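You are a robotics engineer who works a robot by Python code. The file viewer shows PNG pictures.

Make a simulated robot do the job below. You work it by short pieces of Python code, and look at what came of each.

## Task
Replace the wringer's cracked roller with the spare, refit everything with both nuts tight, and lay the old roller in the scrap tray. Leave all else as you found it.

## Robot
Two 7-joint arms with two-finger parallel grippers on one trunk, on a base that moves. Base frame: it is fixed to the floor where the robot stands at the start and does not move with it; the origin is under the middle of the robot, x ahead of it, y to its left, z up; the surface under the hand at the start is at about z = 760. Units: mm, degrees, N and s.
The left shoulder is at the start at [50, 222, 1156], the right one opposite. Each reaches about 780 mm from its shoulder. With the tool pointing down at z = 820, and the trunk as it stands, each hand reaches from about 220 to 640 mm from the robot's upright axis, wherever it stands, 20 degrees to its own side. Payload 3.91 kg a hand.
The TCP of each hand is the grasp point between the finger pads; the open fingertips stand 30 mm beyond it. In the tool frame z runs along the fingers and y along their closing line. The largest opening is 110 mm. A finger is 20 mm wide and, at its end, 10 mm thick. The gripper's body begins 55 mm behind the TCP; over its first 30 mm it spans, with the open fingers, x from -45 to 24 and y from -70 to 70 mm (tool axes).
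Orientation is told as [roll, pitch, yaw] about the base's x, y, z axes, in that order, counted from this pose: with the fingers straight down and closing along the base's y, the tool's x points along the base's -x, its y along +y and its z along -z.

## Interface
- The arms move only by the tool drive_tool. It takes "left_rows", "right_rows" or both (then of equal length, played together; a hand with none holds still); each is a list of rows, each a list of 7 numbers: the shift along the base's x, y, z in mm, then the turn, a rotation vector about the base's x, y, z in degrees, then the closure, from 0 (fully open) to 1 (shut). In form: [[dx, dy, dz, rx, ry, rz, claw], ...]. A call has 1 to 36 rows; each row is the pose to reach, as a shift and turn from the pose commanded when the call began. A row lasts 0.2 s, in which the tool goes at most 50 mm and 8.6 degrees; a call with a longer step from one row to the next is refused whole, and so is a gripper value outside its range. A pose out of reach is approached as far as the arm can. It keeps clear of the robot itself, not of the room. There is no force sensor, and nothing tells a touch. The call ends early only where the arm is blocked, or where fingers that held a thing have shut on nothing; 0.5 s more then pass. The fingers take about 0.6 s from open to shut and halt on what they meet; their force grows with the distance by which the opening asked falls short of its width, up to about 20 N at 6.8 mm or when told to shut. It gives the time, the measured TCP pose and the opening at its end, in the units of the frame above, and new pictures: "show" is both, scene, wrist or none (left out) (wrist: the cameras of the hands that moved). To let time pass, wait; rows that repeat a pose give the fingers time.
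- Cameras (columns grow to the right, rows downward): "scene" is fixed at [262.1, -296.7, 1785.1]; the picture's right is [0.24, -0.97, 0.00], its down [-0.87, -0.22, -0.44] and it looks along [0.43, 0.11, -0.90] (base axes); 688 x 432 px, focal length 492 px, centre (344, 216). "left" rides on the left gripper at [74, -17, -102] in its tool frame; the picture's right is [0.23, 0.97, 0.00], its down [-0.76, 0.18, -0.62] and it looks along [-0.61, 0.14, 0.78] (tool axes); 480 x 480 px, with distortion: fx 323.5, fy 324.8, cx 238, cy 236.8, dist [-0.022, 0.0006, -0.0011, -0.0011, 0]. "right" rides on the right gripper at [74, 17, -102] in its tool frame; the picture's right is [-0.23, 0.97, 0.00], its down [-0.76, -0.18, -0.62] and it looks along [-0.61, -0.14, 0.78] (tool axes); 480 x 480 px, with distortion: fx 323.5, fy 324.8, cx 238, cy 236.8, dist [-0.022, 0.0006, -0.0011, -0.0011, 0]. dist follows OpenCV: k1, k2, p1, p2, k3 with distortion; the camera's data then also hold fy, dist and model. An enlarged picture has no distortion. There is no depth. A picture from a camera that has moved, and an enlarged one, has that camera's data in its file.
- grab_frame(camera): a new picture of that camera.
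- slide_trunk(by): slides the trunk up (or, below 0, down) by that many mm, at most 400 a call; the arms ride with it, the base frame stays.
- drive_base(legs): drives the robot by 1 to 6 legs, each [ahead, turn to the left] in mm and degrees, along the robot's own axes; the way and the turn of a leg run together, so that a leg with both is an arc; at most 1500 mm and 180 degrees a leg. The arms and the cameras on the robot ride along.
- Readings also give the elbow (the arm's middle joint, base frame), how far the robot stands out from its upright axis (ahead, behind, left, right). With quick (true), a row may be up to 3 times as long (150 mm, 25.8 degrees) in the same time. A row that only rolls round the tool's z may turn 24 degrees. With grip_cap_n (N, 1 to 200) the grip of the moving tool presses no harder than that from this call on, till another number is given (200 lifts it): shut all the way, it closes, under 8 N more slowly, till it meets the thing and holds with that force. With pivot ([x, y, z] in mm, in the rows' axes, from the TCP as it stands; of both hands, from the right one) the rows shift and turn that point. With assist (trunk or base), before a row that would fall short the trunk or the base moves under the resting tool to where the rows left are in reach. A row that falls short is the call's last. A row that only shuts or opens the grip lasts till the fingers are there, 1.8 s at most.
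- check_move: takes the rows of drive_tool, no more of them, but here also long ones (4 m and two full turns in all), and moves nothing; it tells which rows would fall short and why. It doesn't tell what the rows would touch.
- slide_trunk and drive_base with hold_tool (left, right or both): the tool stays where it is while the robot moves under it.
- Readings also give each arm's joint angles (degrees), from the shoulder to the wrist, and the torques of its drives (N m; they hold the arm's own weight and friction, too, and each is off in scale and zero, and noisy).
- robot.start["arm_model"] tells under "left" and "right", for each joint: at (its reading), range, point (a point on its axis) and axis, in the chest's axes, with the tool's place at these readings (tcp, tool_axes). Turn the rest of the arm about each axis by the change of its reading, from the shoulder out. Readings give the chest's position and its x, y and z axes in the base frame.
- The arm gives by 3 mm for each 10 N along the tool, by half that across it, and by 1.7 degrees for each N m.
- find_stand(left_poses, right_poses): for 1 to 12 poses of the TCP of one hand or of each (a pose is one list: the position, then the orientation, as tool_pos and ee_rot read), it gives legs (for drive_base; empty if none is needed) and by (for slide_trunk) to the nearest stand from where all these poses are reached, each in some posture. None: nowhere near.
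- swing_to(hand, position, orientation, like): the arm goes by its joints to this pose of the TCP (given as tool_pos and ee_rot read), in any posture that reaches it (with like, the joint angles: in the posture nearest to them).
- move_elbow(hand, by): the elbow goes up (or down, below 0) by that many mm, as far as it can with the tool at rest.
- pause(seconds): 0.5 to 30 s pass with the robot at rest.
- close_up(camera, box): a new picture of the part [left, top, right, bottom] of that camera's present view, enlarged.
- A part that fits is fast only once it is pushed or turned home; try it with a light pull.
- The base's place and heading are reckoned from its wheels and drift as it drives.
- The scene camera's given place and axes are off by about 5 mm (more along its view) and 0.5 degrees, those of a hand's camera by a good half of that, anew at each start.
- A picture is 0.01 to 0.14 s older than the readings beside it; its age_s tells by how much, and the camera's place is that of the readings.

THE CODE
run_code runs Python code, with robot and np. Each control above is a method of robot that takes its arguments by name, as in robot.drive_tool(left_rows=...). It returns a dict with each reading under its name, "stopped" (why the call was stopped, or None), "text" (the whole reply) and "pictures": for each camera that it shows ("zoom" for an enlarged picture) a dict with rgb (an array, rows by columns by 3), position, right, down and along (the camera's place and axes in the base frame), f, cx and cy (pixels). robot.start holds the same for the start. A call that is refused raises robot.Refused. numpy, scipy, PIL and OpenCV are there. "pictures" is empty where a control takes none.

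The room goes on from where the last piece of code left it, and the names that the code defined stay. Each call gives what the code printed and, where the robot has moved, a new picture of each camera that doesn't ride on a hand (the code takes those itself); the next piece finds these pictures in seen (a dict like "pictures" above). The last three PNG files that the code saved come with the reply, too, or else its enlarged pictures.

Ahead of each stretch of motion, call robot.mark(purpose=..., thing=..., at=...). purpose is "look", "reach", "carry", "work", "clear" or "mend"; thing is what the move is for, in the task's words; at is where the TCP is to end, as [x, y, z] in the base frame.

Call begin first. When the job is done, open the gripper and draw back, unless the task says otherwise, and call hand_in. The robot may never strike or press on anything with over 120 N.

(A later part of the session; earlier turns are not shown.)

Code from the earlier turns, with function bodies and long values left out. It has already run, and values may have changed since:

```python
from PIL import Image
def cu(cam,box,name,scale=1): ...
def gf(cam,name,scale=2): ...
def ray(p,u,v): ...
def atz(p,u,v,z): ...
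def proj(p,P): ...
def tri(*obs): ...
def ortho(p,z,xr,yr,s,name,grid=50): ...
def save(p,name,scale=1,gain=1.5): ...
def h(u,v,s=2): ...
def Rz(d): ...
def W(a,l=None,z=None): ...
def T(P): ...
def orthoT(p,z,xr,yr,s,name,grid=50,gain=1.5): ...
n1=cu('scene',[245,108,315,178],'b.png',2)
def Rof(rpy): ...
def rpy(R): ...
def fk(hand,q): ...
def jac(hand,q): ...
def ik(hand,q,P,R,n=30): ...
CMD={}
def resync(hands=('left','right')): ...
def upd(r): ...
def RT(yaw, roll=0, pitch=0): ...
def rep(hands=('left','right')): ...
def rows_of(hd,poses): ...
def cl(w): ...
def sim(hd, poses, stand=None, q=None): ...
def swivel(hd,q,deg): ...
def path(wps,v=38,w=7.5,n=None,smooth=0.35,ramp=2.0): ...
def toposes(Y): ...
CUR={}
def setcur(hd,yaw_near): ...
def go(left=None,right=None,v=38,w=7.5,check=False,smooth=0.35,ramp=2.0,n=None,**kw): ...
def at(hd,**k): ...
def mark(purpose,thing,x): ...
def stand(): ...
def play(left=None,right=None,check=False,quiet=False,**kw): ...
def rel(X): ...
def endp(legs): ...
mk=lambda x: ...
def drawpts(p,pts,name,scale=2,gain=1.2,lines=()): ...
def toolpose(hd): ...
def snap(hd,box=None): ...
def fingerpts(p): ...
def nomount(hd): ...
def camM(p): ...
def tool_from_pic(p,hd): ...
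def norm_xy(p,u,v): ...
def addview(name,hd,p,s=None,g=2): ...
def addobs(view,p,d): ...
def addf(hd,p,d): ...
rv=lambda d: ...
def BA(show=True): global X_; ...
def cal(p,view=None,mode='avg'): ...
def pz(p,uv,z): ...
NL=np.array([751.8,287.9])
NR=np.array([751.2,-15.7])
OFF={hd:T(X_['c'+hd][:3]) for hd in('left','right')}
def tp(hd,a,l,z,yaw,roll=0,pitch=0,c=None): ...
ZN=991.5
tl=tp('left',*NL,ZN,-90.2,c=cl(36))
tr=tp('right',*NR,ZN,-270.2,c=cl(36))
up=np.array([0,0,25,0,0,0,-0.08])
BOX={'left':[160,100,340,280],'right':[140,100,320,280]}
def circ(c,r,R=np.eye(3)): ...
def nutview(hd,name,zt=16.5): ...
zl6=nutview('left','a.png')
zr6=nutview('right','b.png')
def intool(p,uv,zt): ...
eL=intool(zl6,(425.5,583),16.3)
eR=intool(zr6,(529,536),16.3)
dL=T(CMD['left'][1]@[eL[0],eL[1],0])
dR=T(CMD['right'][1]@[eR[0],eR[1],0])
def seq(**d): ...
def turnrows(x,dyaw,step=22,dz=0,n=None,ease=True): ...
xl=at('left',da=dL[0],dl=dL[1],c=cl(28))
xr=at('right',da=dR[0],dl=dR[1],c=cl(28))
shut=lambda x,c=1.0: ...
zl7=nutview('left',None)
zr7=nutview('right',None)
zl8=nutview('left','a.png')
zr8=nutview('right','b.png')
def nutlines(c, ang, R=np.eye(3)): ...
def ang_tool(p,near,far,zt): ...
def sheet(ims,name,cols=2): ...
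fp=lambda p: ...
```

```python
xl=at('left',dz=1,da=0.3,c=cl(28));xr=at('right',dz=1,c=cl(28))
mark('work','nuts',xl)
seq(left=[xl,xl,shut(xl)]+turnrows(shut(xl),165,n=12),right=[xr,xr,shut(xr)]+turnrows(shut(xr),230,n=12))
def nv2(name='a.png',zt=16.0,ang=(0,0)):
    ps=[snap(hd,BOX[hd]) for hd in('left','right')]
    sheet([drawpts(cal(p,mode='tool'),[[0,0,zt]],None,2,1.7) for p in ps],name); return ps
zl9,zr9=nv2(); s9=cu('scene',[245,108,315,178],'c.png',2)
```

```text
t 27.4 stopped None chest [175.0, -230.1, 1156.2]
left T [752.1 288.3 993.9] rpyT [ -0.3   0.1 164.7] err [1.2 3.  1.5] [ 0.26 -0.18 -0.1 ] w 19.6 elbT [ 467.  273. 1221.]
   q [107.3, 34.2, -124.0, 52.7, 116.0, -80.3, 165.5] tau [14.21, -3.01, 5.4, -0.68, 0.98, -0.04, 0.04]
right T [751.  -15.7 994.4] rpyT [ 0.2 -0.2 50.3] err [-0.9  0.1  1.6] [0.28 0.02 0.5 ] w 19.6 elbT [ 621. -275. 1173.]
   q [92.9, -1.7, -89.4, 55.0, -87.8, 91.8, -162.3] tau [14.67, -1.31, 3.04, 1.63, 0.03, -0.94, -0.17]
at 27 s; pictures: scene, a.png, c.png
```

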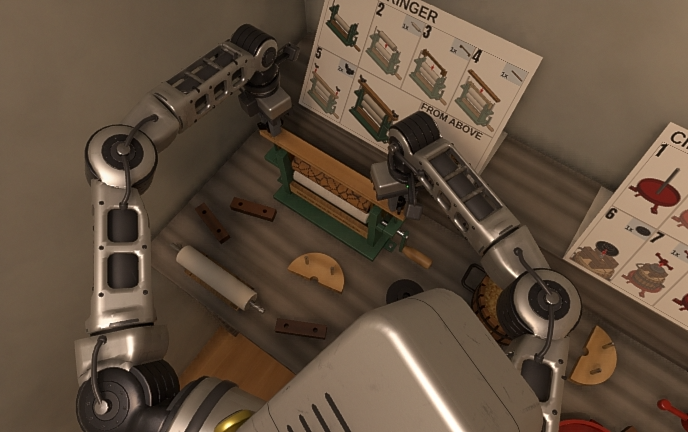

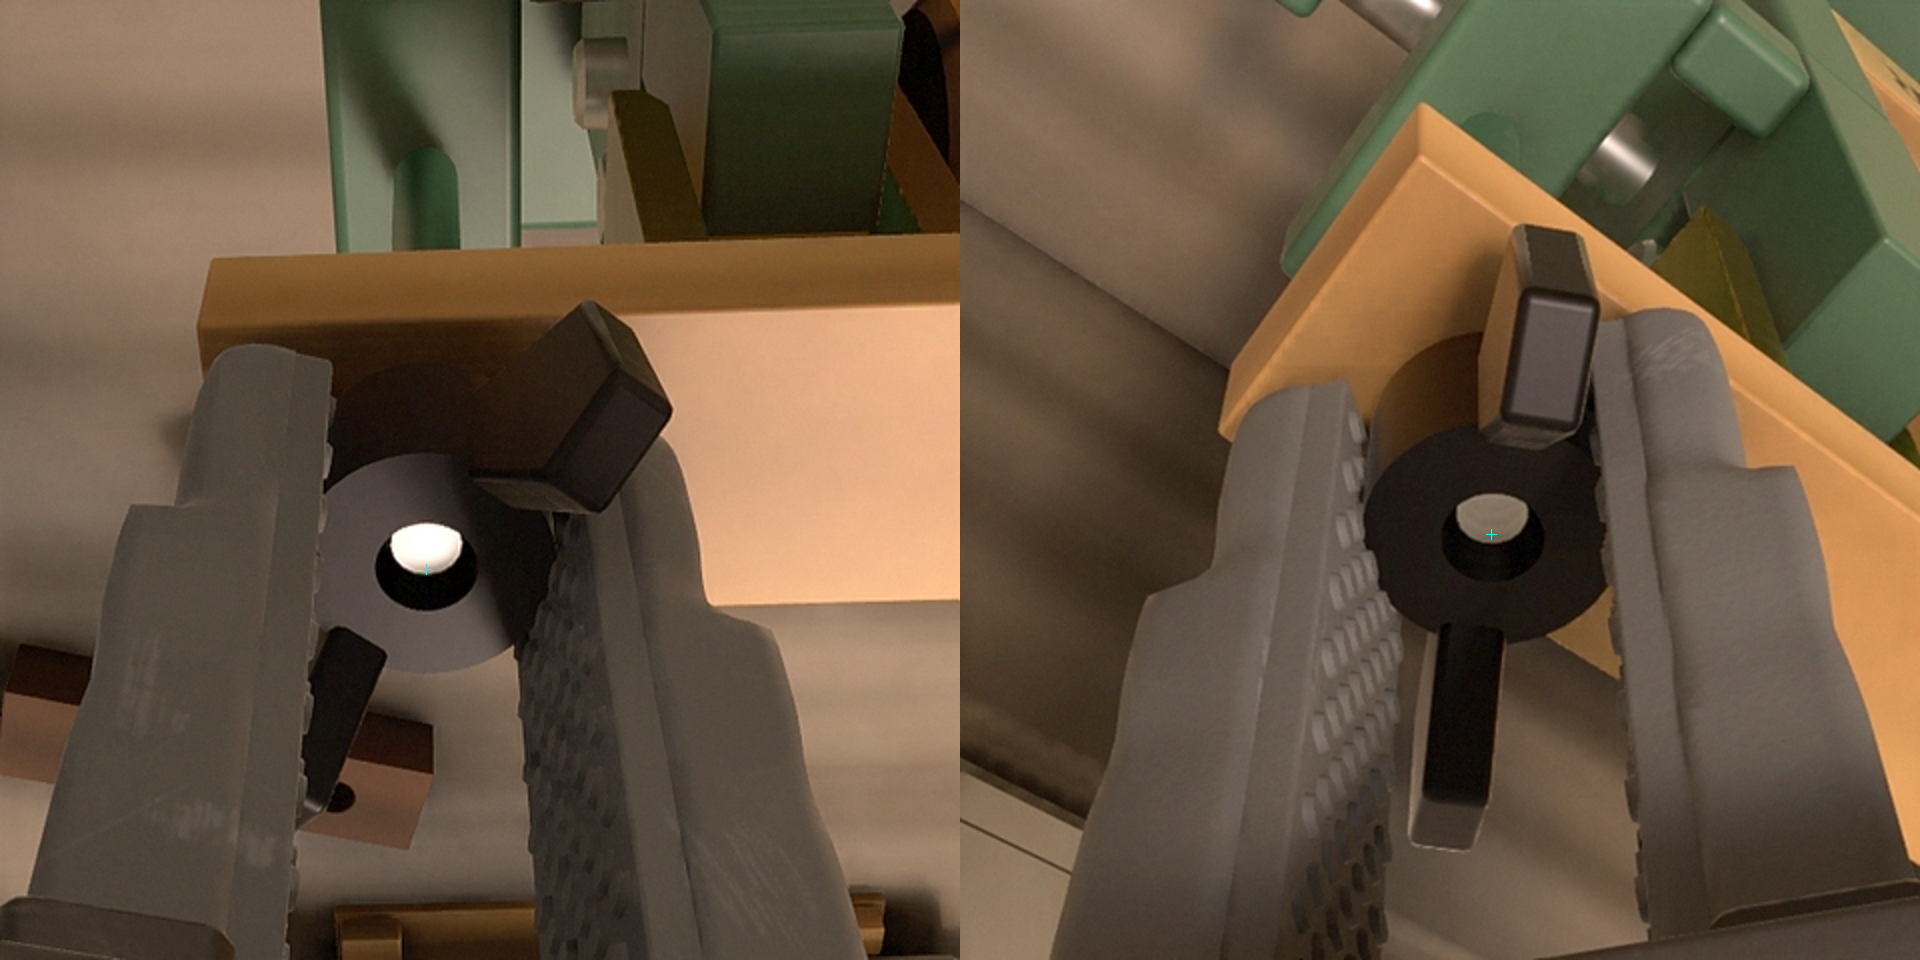

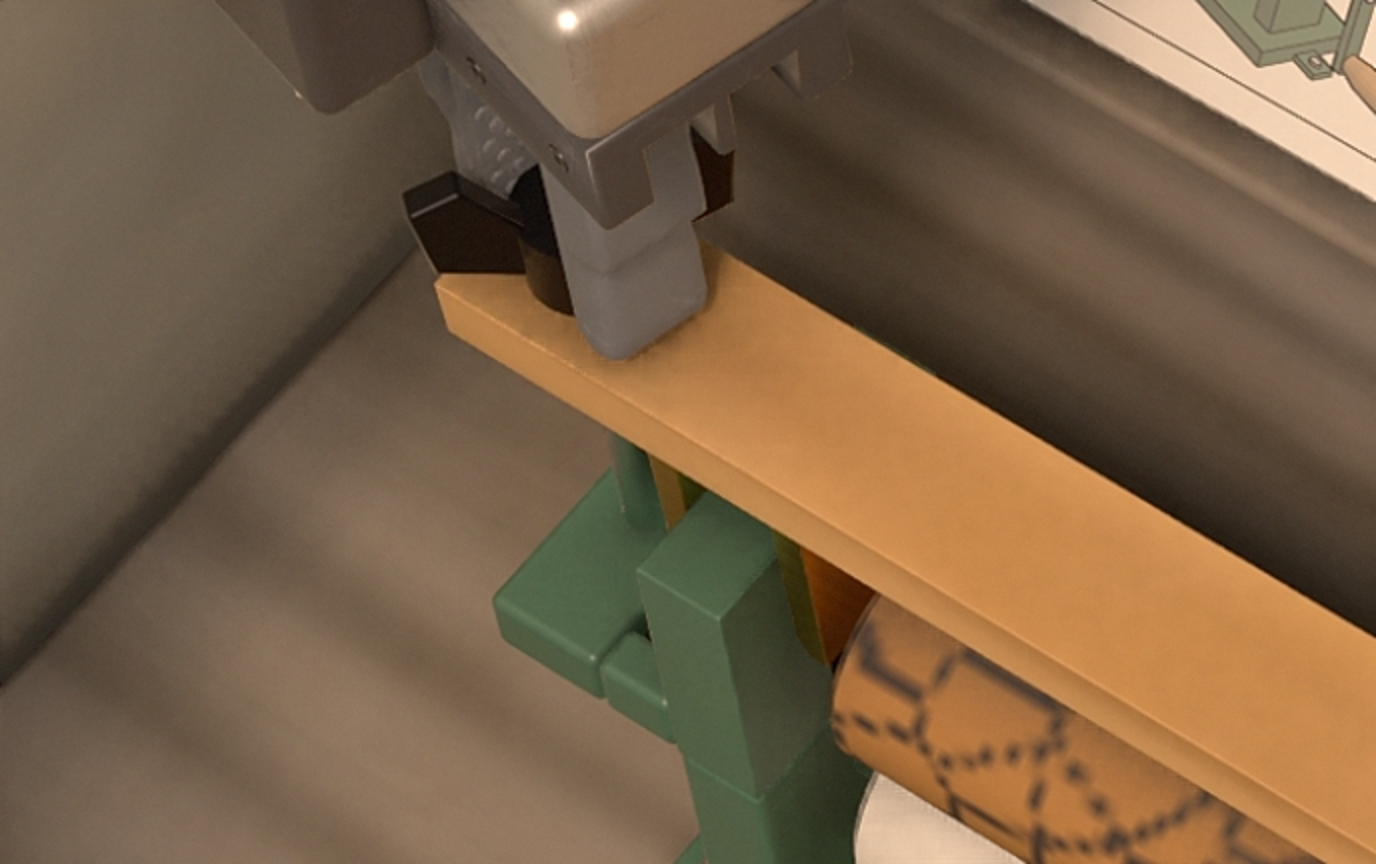

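```python
def regrip_rows(hd,yaw,n,dz=0,da=0,dl=0):
    x=shut(CUR[hd],cl(63)); y=x+np.array([da,dl,dz,0,0,0,0])
    R=[x]+turnrows(y,yaw-x[3],n=n); return R+[shut(R[-1])]
def nrows(*d): return int(np.ceil(max(abs(x) for x in d)/23.5))+1
def stroke(yl,yr,dl_,dr_,rise=1.0,dz=(0,0)):
    n=nrows(yl-CUR['left'][3],yr-CUR['right'][3]);m=nrows(dl_,dr_)
    A_=regrip_rows('left',yl,n,dz[0]);B_=regrip_rows('right',yr,n,dz[1])
    return seq(left=A_+turnrows(A_[-1],dl_,n=m,dz=rise),right=B_+turnrows(B_[-1],dr_,n=m,dz=rise))
mark('work','nuts',CUR['left'])
try: stroke(-44,-154,208,206,1.2)
except robot.Refused as e:
    print('refused',e); stroke(-44,-154,208,206,0)
zl10,zr10=nv2(); s10=cu('scene',[245,108,315,178],'c.png',2)
```

```text
t 33.3 stopped None chest [175.1, -230.0, 1156.0]
left T [751.4 287.9 993. ] rpyT [ -0.2  -0.2 163.9] err [ 0.5  2.6 -0.6] [ 0.25  0.14 -0.1 ] w 20.9 elbT [ 470.  272. 1220.]
   q [107.3, 34.1, -124.4, 52.5, 116.4, -80.5, 164.5] tau [15.82, -3.43, 6.77, -1.44, 0.88, 0.6, 0.06]
right T [748.9 -16.7 993.2] rpyT [-0.1  0.3 51.9] err [-3.  -0.9 -0.8] [-0.3   0.11 -0.1 ] w 21.3 elbT [ 623. -274. 1174.]
   q [92.9, -1.9, -89.4, 54.6, -87.9, 92.4, -164.2] tau [16.91, -0.65, 3.79, 1.64, -0.18, -1.39, -0.12]
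at 33 s; pictures: scene, a.png, c.png
```

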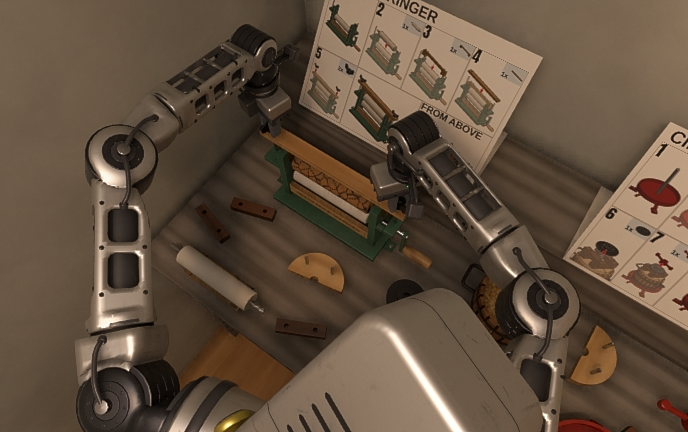

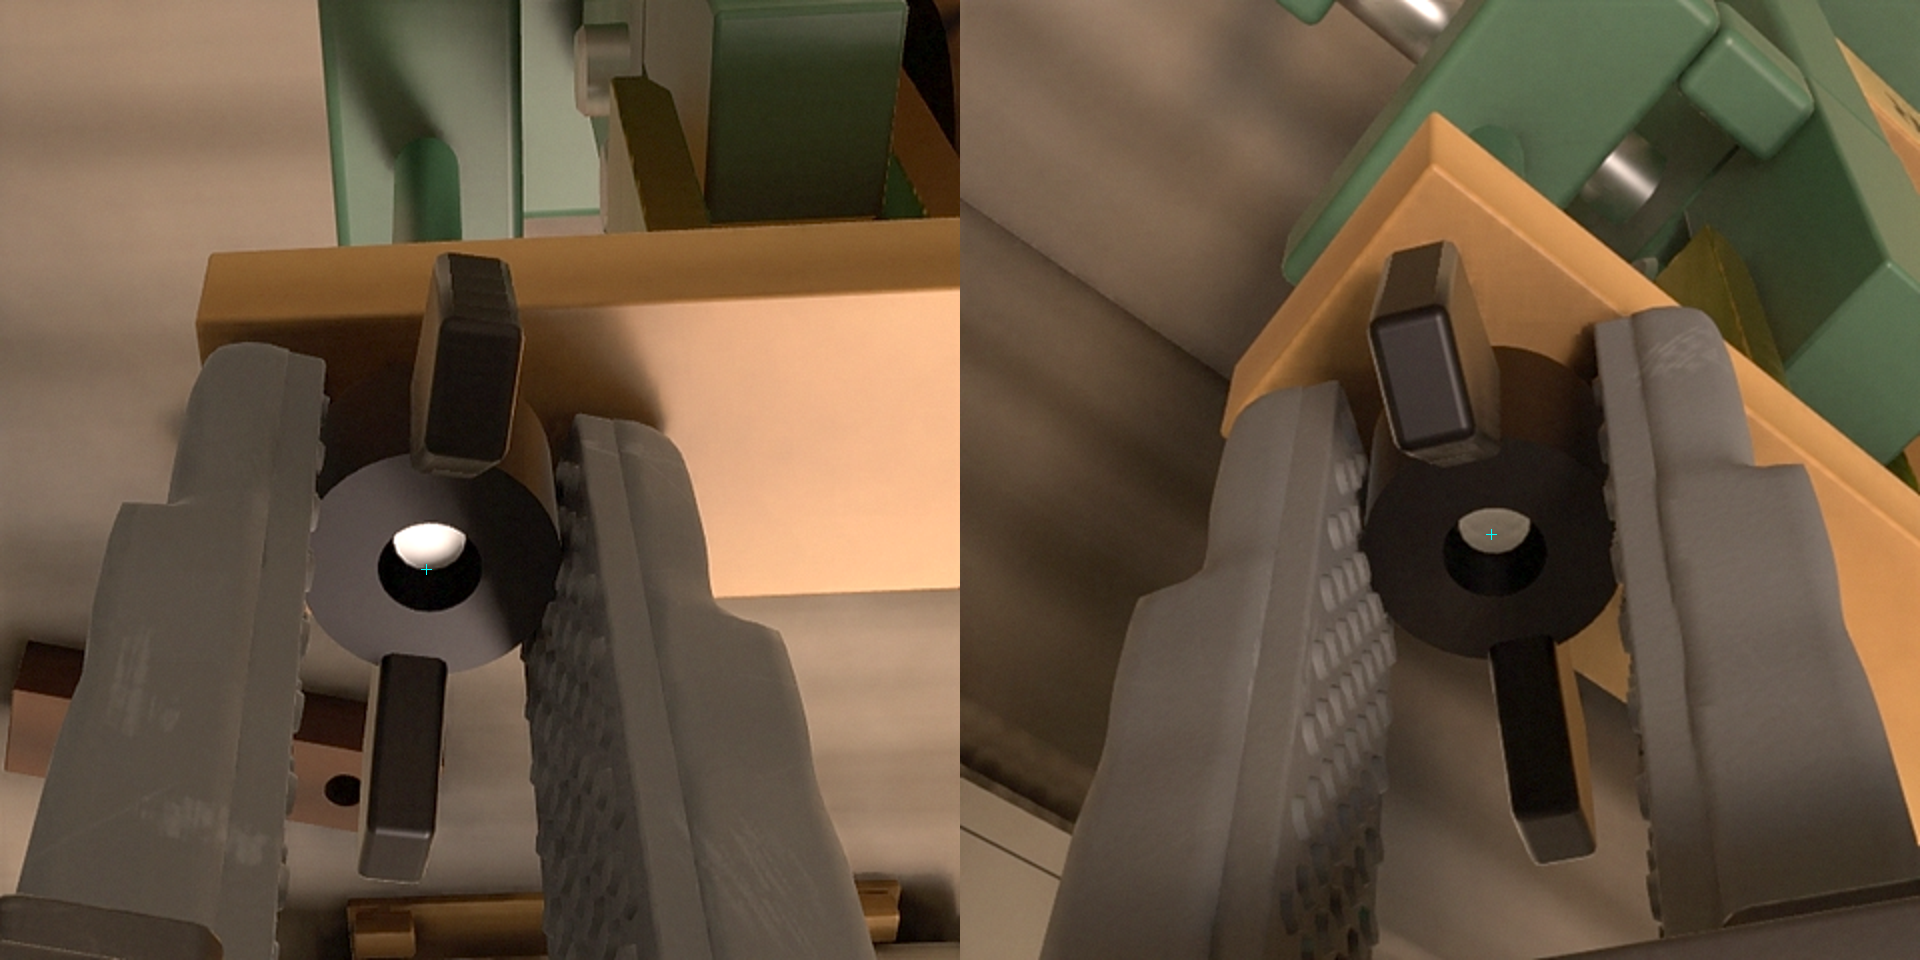

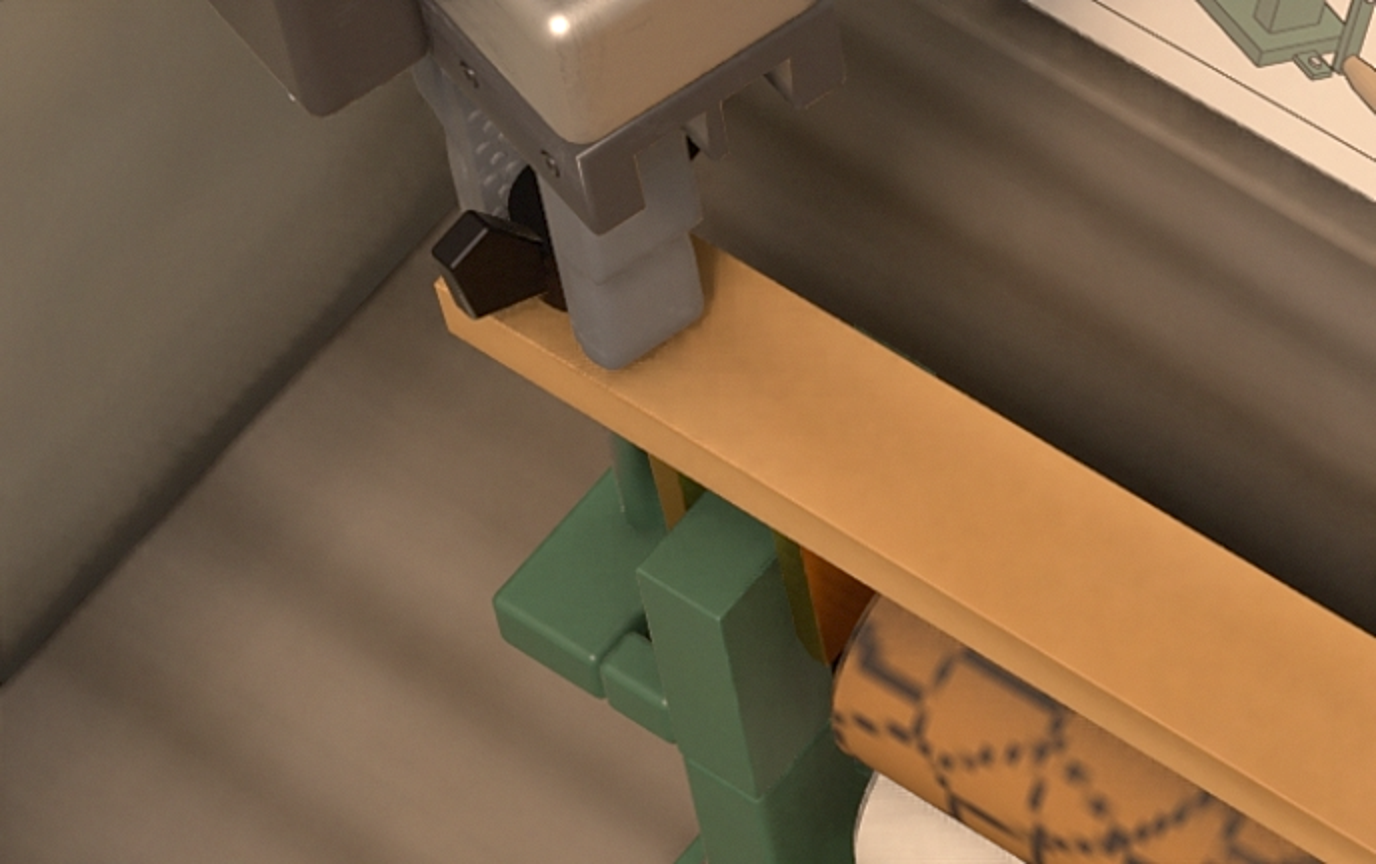

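```python
def stroke(yl,yr,dl_,dr_,rise=1.0,adjL=(0,0,0),adjR=(0,0,0)):
    d={k:v for k,v in (('left',(yl,dl_,adjL)),('right',(yr,dr_,adjR))) if v[0] is not None}
    n=nrows(*[v[0]-CUR[k][3] for k,v in d.items()]);m=nrows(*[v[1] for v in d.values()]);o={}
    for k,(y,dy,(da,dl,dz)) in d.items():
        A_=regrip_rows(k,y,n,dz,da,dl);o[k]=A_+turnrows(A_[-1],dy,n=m,dz=rise)
    return seq(**o)
mark('work','nuts',CUR['left'])
stroke(-14,-128,180,180,2.0,(-0.3,1.1,-0.4),(-0.9,-0.6,-0.3))
zl11,zr11=nv2()
```

```text
t 38.7 stopped None chest [177.0, -230.6, 1156.7]
left T [751.6 287.7 993.9] rpyT [  0.1  -0.1 166.1] err [ 1.   1.2 -1.3] [-0.07  0.12  0.1 ] w 21.1 elbT [ 464.  272. 1224.]
   q [107.7, 33.9, -124.8, 52.4, 116.9, -80.4, 166.6] tau [16.1, -1.68, 5.24, -1.66, 0.27, -0.14, 0.02]
right T [750.6 -15.8 994.6] rpyT [ 0.2 -0.2 52.1] err [-0.4  0.6 -1.1] [0.28 0.03 0.1 ] w 21.3 elbT [ 626. -275. 1171.]
   q [93.0, -1.7, -89.1, 55.0, -88.0, 92.1, -164.3] tau [16.78, -0.56, 3.92, 2.39, 0.57, 0.06, -0.15]
at 39 s; pictures: scene, a.png
```

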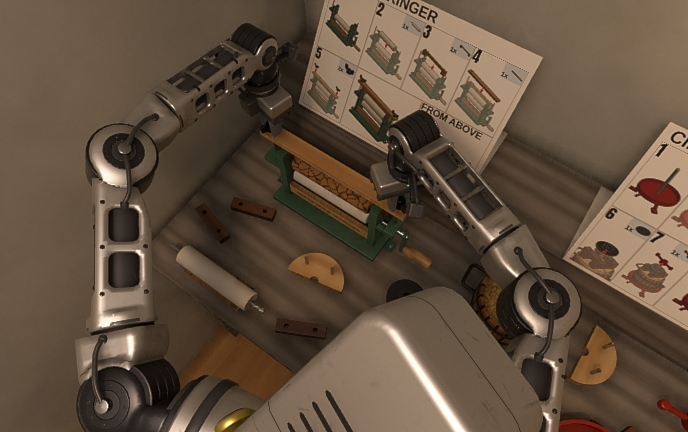

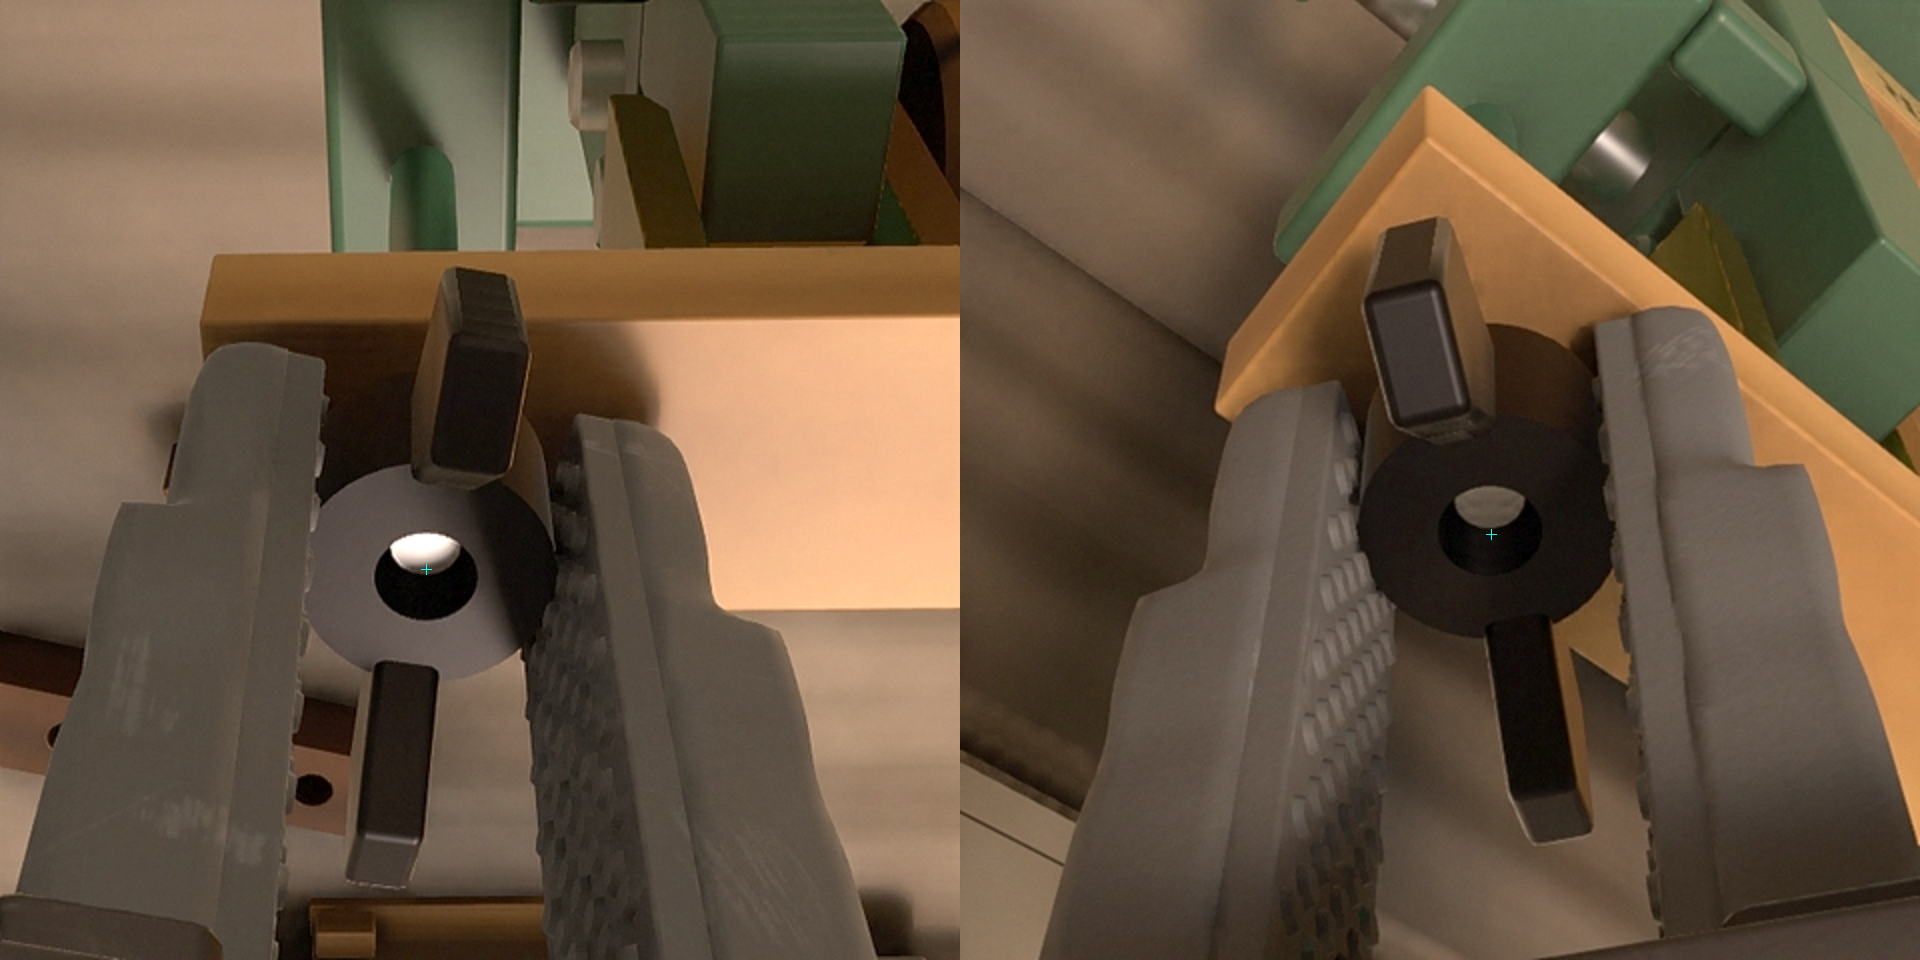

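```python
stroke(-14,-128,180,180,2.0,(0,0.1,-1.25),(0.1,0.1,-1.25))
zl12,zr12=nv2()
```

```text
t 44.2 stopped None chest [176.5, -230.7, 1156.8]
left T [751.3 289.5 992.7] rpyT [  0.2  -0.1 166.2] err [ 0.6  2.9 -3.2] [-0.17  0.15  0.2 ] w 21.1 elbT [ 466.  273. 1220.]
   q [107.3, 34.3, -123.5, 52.5, 115.9, -80.9, 167.0] tau [17.7, -1.17, 5.86, -2.09, 0.02, 0.41, 0.06]
right T [750.6 -15.3 996. ] rpyT [ 0.2 -0.3 52.2] err [-0.6  0.9 -0.5] [ 0.36 -0.03  0.2 ] w 21.3 elbT [ 626. -276. 1174.]
   q [93.0, -1.4, -88.9, 55.5, -88.0, 92.2, -164.1] tau [16.01, -1.43, 3.54, 1.63, 0.33, -0.36, -0.13]
at 44 s; pictures: scene, a.png
```

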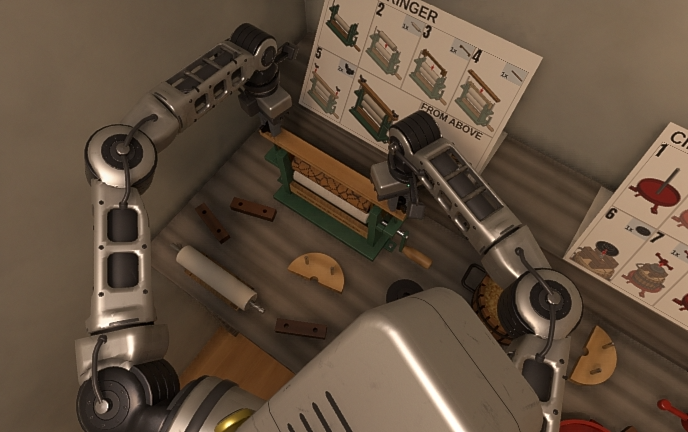

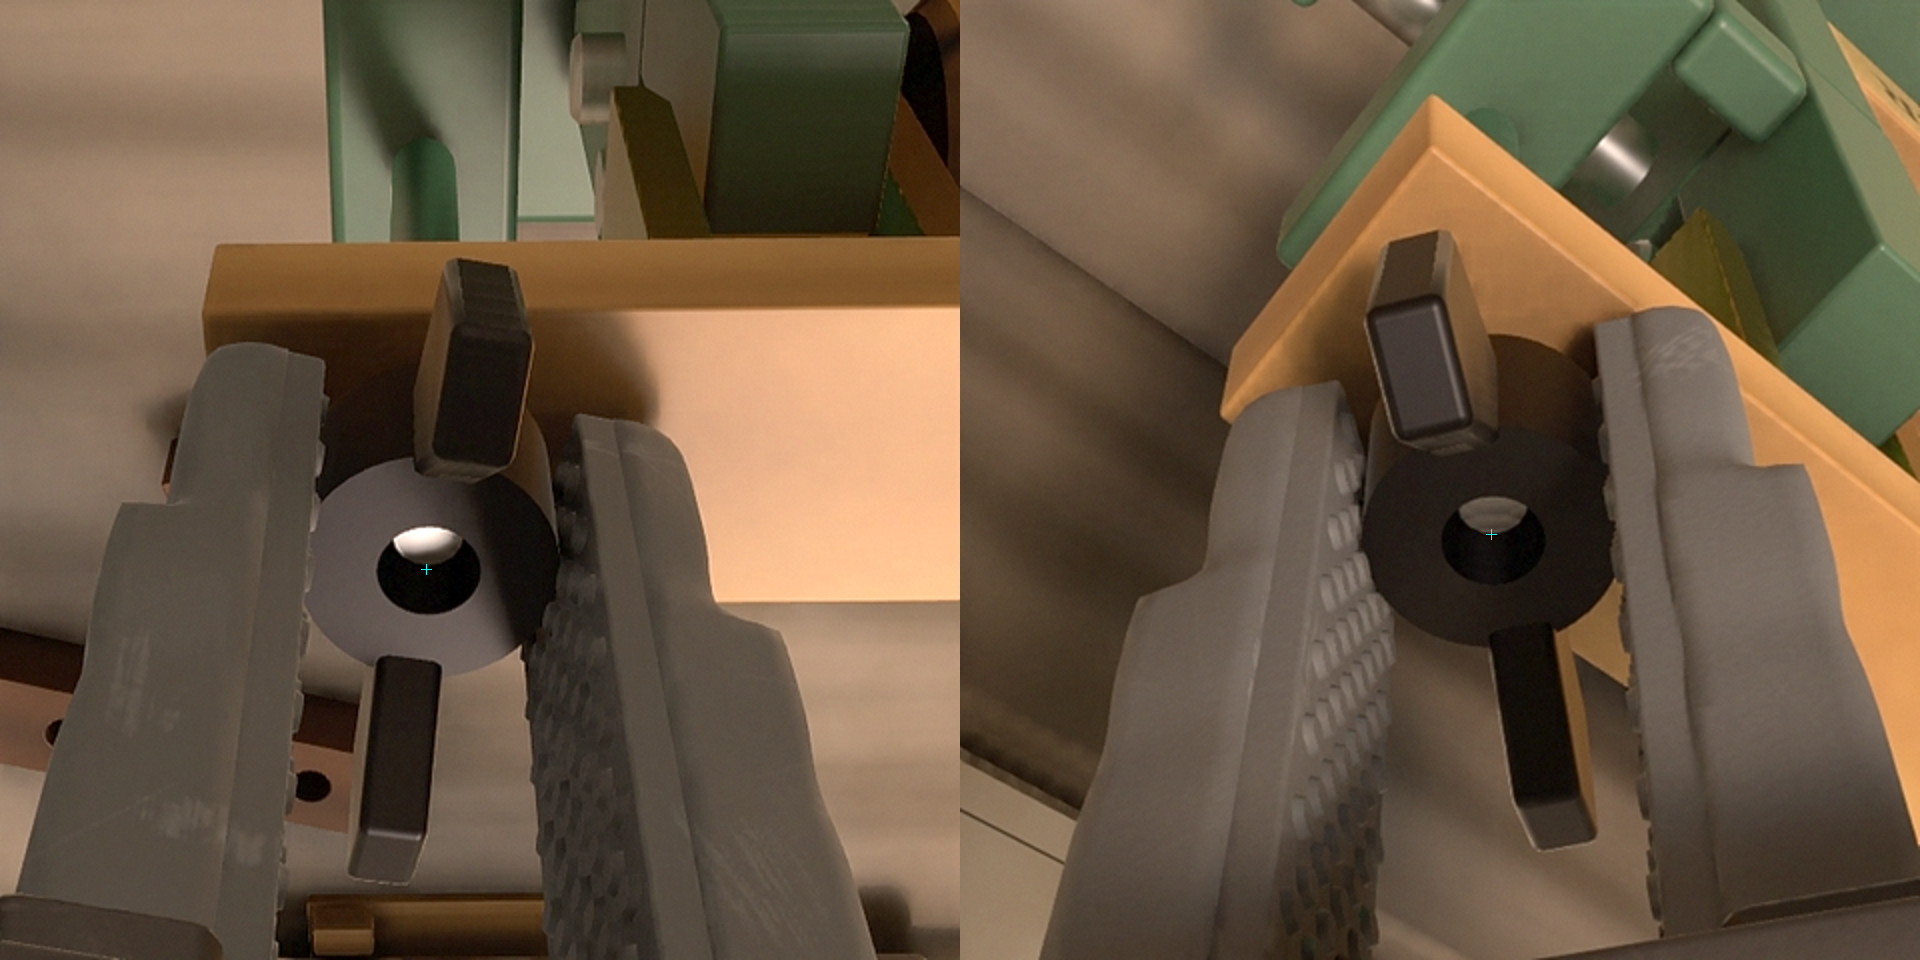

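```python
from scipy import ndimage as ndi
def studvis(p):
    g=np.asarray(p['rgb']).astype(float).mean(2); u,v=proj(cal(p,mode='tool'),[0,0,16])[0].round().astype(int)
    c=ndi.zoom(g[v-32:v+22,u-12:u+12],4,order=1); th=(np.percentile(c[150:170],30)*0.35+np.percentile(c,95)*0.5)
    col=c[:,36:60].mean(1); d=np.gradient(ndi.gaussian_filter1d(col,2)); i=np.argmin(d); j=np.argmax(d[:i])
    return round((i-j)/2,1)
def nv3(name='a.png'):
    ps=[snap(hd,BOX[hd]) for hd in('left','right')]
    sheet([drawpts(cal(p,mode='tool'),[[0,0,16]],None,2,1.7).crop((200,200,760,920)) for p in ps],name); print('stud seen',[studvis(p) for p in ps]); return ps
print([(studvis(a),studvis(b)) for a,b in[(zl7,zr7),(zl8,zr8),(zl9,zr9),(zl10,zr10),(zl11,zr11),(zl12,zr12)]])
stroke(-14,-128,180,180,2.0,(0,0,-1.25),(0,0,-1.25))
zl13,zr13=nv3()
```

```text
[(np.float64(55.5), np.float64(57.5)), (np.float64(31.0), np.float64(56.5)), (np.float64(51.0), np.float64(49.5)), (np.float64(45.5), np.float64(44.5)), (np.float64(30.5), np.float64(42.5)), (np.float64(23.0), np.float64(36.5))]
t 49.6 stopped None chest [176.5, -230.1, 1155.6]
left T [751.8 287.2 995.3] rpyT [  0.1   0.  166.3] err [ 1.2  0.7 -1.4] [-0.1   0.02  0.3 ] w 21.1 elbT [ 468.  271. 1224.]
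   q [107.9, 33.9, -125.1, 52.4, 117.1, -80.4, 166.9] tau [17.87, -2.85, 6.41, -2.39, 0.52, 0.0, 0.08]
right T [751.7 -15.5 996.2] rpyT [ 0.1  0.2 52.2] err [ 0.6  0.7 -1. ] [-0.1  0.2  0.2] w 21.3 elbT [ 622. -273. 1173.]
   q [93.1, -1.8, -88.8, 54.7, -88.0, 92.8, -164.5] tau [17.41, -1.08, 3.71, 1.05, -0.02, -1.04, -0.16]
stud seen [np.float64(15.5), np.float64(34.0)]
at 50 s; pictures: scene, a.png
```

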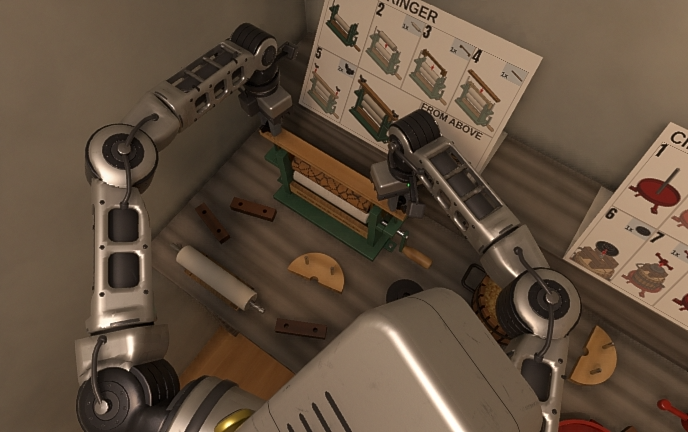

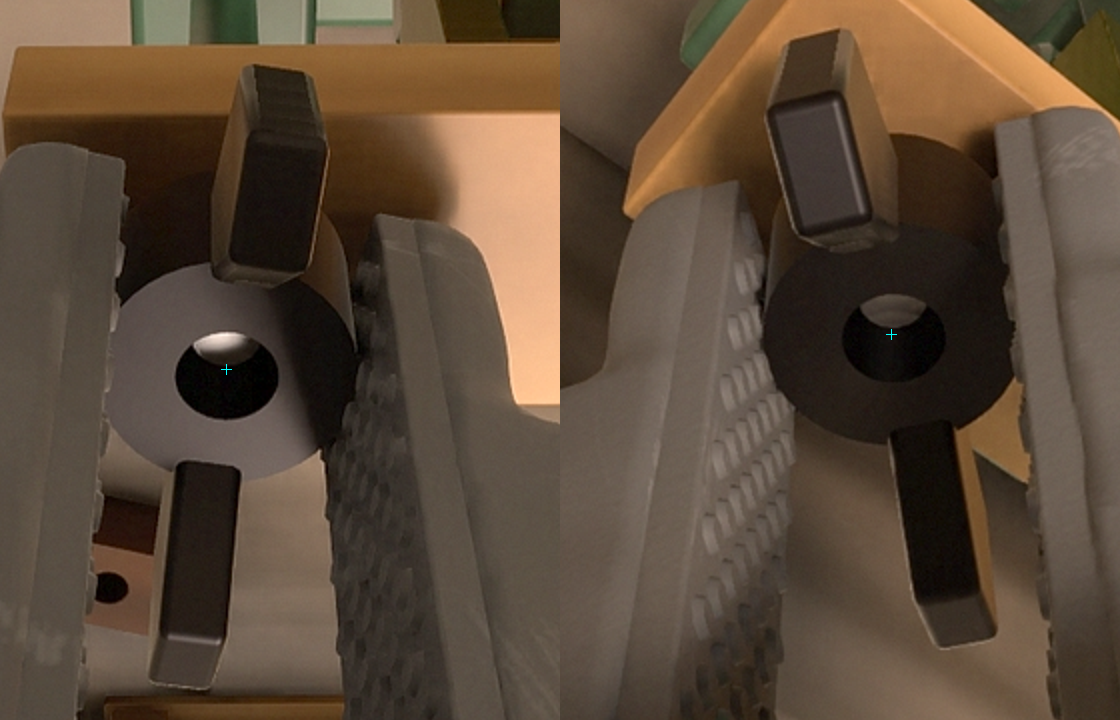

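```python
stroke(-14,-128,180,180,2.0,(0,0.2,-1.25),(-0.2,-0.1,-1.25))
zl14,zr14=nv3(); s14=cu('scene',[245,108,315,178],'c.png',1.5)
```

```text
t 55.1 stopped None chest [176.4, -230.2, 1155.6]
left T [751.  288.6 995.2] rpyT [ -0.1  -0.1 166.2] err [ 0.3  1.9 -2.2] [0.12 0.07 0.2 ] w 21.2 elbT [ 466.  274. 1219.]
   q [107.2, 34.3, -122.9, 52.3, 115.4, -81.4, 167.0] tau [17.04, -2.9, 5.9, -1.68, 0.34, 0.54, 0.06]
right T [751.9 -15.2 996.6] rpyT [-0.1 -0.2 52.3] err [ 0.9  1.2 -1.4] [ 0.1 -0.2  0.3] w 21.3 elbT [ 622. -279. 1172.]
   q [93.1, -1.6, -88.8, 55.1, -88.2, 92.5, -164.4] tau [15.75, -1.55, 3.67, 1.9, 0.46, -0.31, -0.15]
stud seen [np.float64(9.5), np.float64(29.5)]
at 55 s; pictures: scene, a.png, c.png
```

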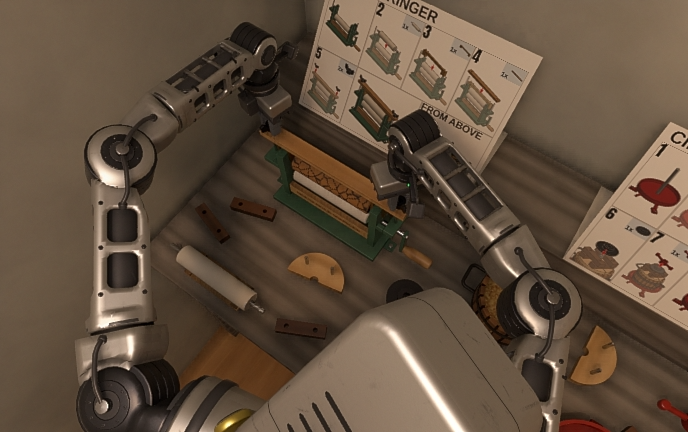

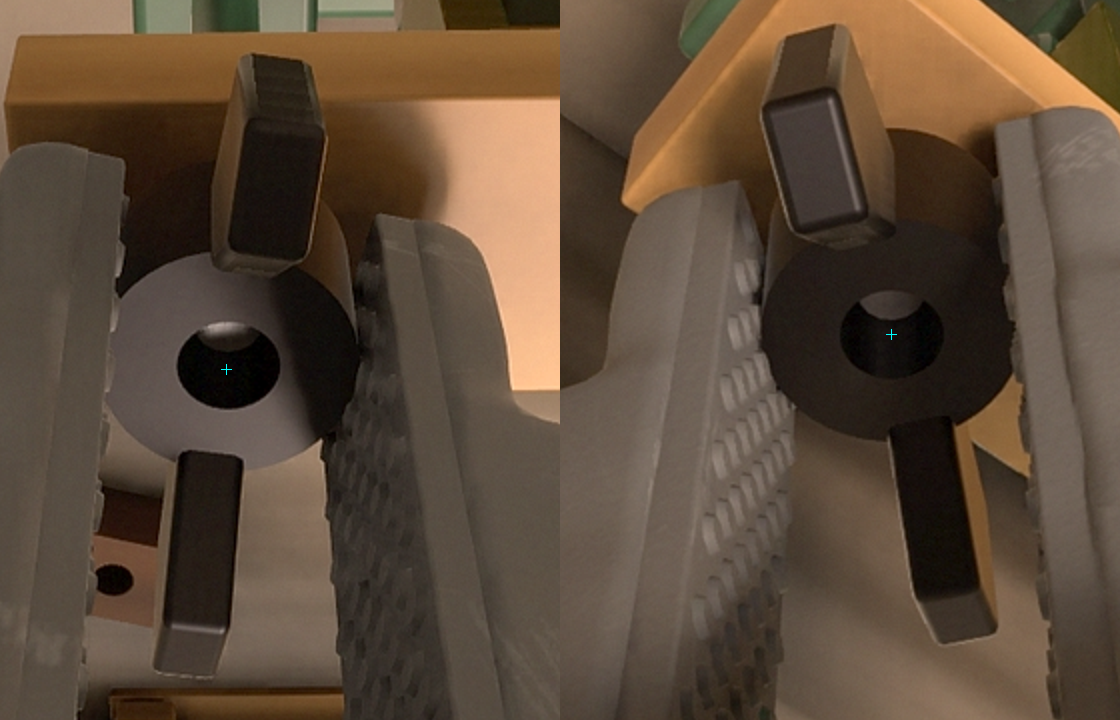

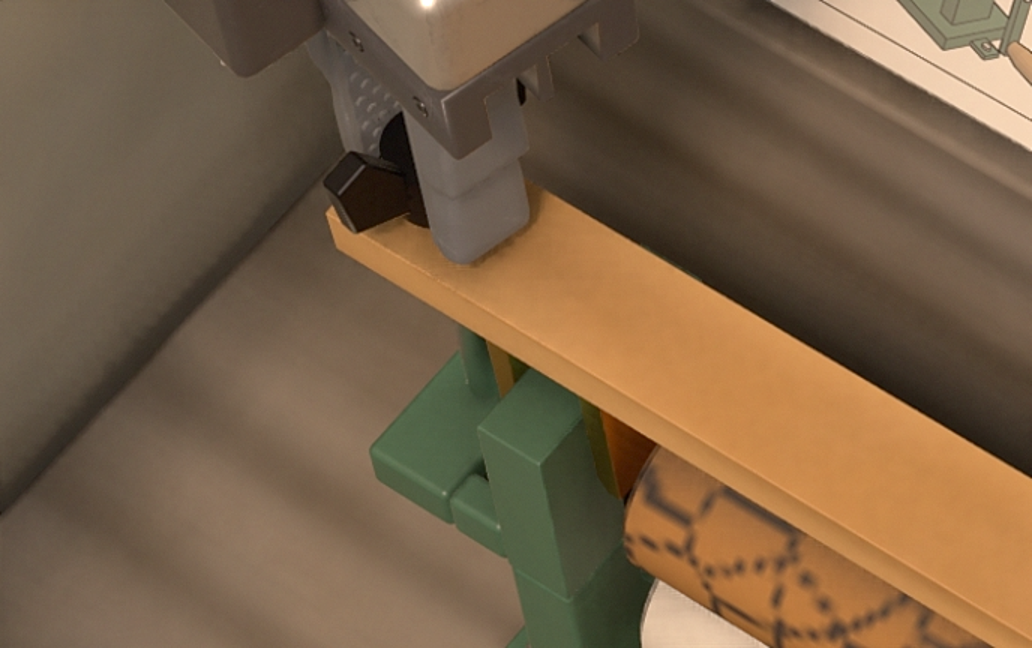

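```python
stroke(-14,-128,180,180,2.3,(0,0,-1.25),(0,0,-1.25))
zl15,zr15=nv3()
```

```text
t 60.6 stopped None chest [175.5, -231.4, 1157.7]
left T [752.2 288.9 998.6] rpyT [  0.   -0.3 166.1] err [1.6 2.1 0.1] [0.07 0.29 0.1 ] w 21.2 elbT [ 466.  274. 1219.]
   q [106.9, 34.3, -122.2, 52.1, 114.9, -81.9, 166.8] tau [16.23, -2.65, 5.78, -1.93, 0.33, 0.45, 0.06]
right T [750.3 -15.5 996.4] rpyT [ 0.2  0.1 52.4] err [-0.7  0.9 -2.6] [0.04 0.22 0.4 ] w 21.3 elbT [ 622. -279. 1172.]
   q [93.0, -1.7, -88.7, 54.9, -88.1, 92.6, -164.6] tau [16.23, -1.31, 3.88, 2.16, 0.35, -0.37, -0.13]
stud seen [np.float64(4.0), np.float64(26.0)]
at 61 s; pictures: scene, a.png
```

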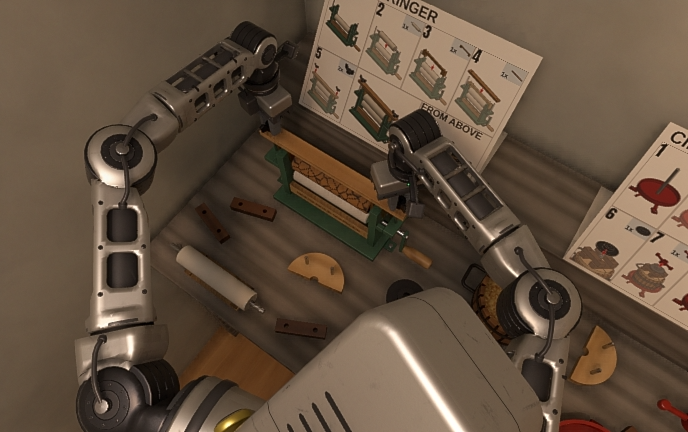

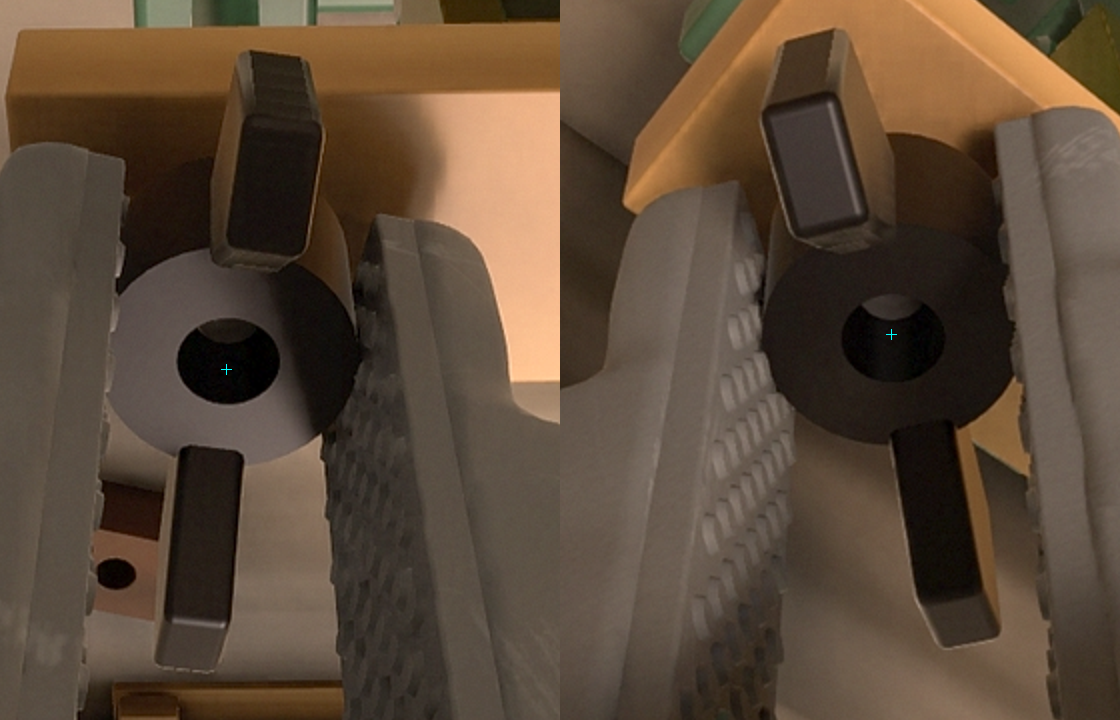

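```python
stroke(-14,-128,180,180,2.2,(0,0.1,-2.2),(0,0,-1.9))
zl16,zr16=nv3()
```

```text
Traceback (most recent call last):
  File "code31", line 2, in <module>
    stroke(-14,-128,180,180,2.2,(0,0.1,-2.2),(0,0,-1.9))
    ~~~~~~^^^^^^^^^^^^^^^^^^^^^^^^^^^^^^^^^^^^^^^^^^^^^^
  File "code26", line 7, in stroke
    return seq(**o)
  File "code22", line 13, in seq
    r=play(**{k:toposes(np.array(v)) for k,v in d.items()},**kw)
  File "code13", line 10, in play
    r=robot.drive_tool(**{k+'_rows':rows_of(k,v[i:i+36]) for k,v in d.items()},**kw); upd(r)
Refused: row 2 steps farther than a row can; nothing moved
at 61 s; pictures: scene
```

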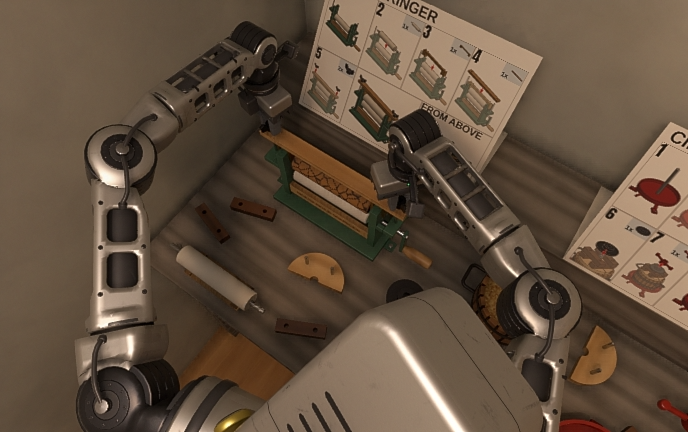

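```python
def turnrows(x,dyaw,step=22,dz=0,n=None,da=0,dl=0):
    n=n or int(np.ceil(abs(dyaw)/step))+1; w=np.ones(n)
    if n>2: w[0]=w[-1]=0.5
    s=np.cumsum(w)/w.sum(); return [x+t*np.array([da,dl,dz,dyaw,0,0,0]) for t in s]
def regrip_rows(hd,yaw,n,dz=0,da=0,dl=0):
    x=shut(CUR[hd],cl(63)); R=[x]+turnrows(x,yaw-x[3],n=n,dz=dz,da=da,dl=dl); return R+[shut(R[-1])]
stroke(-14,-128,180,180,2.2,(0,0.1,-2.2),(0,0,-1.9))
zl16,zr16=nv3()
```

```text
t 66.3 stopped None chest [175.4, -231.5, 1157.3]
left T [751.8 287.8 998.5] rpyT [  0.1   0.1 166.3] err [1.1 1.  0. ] [-0.12 -0.07  0.3 ] w 21.2 elbT [ 470.  274. 1224.]
   q [107.7, 34.1, -123.8, 52.2, 116.3, -81.2, 166.8] tau [15.24, -1.46, 4.87, -2.1, -0.05, 0.01, -0.07]
right T [751.7 -16.  998.2] rpyT [ 0.  -0.3 52.1] err [ 0.8  0.4 -1.1] [ 0.24 -0.18  0.1 ] w 21.3 elbT [ 625. -275. 1174.]
   q [93.2, -1.8, -88.6, 54.9, -88.2, 92.6, -164.2] tau [14.98, -0.56, 3.35, 1.92, 0.46, 0.1, -0.13]
stud seen [np.float64(5.0), np.float64(18.0)]
at 66 s; pictures: scene, a.png
```

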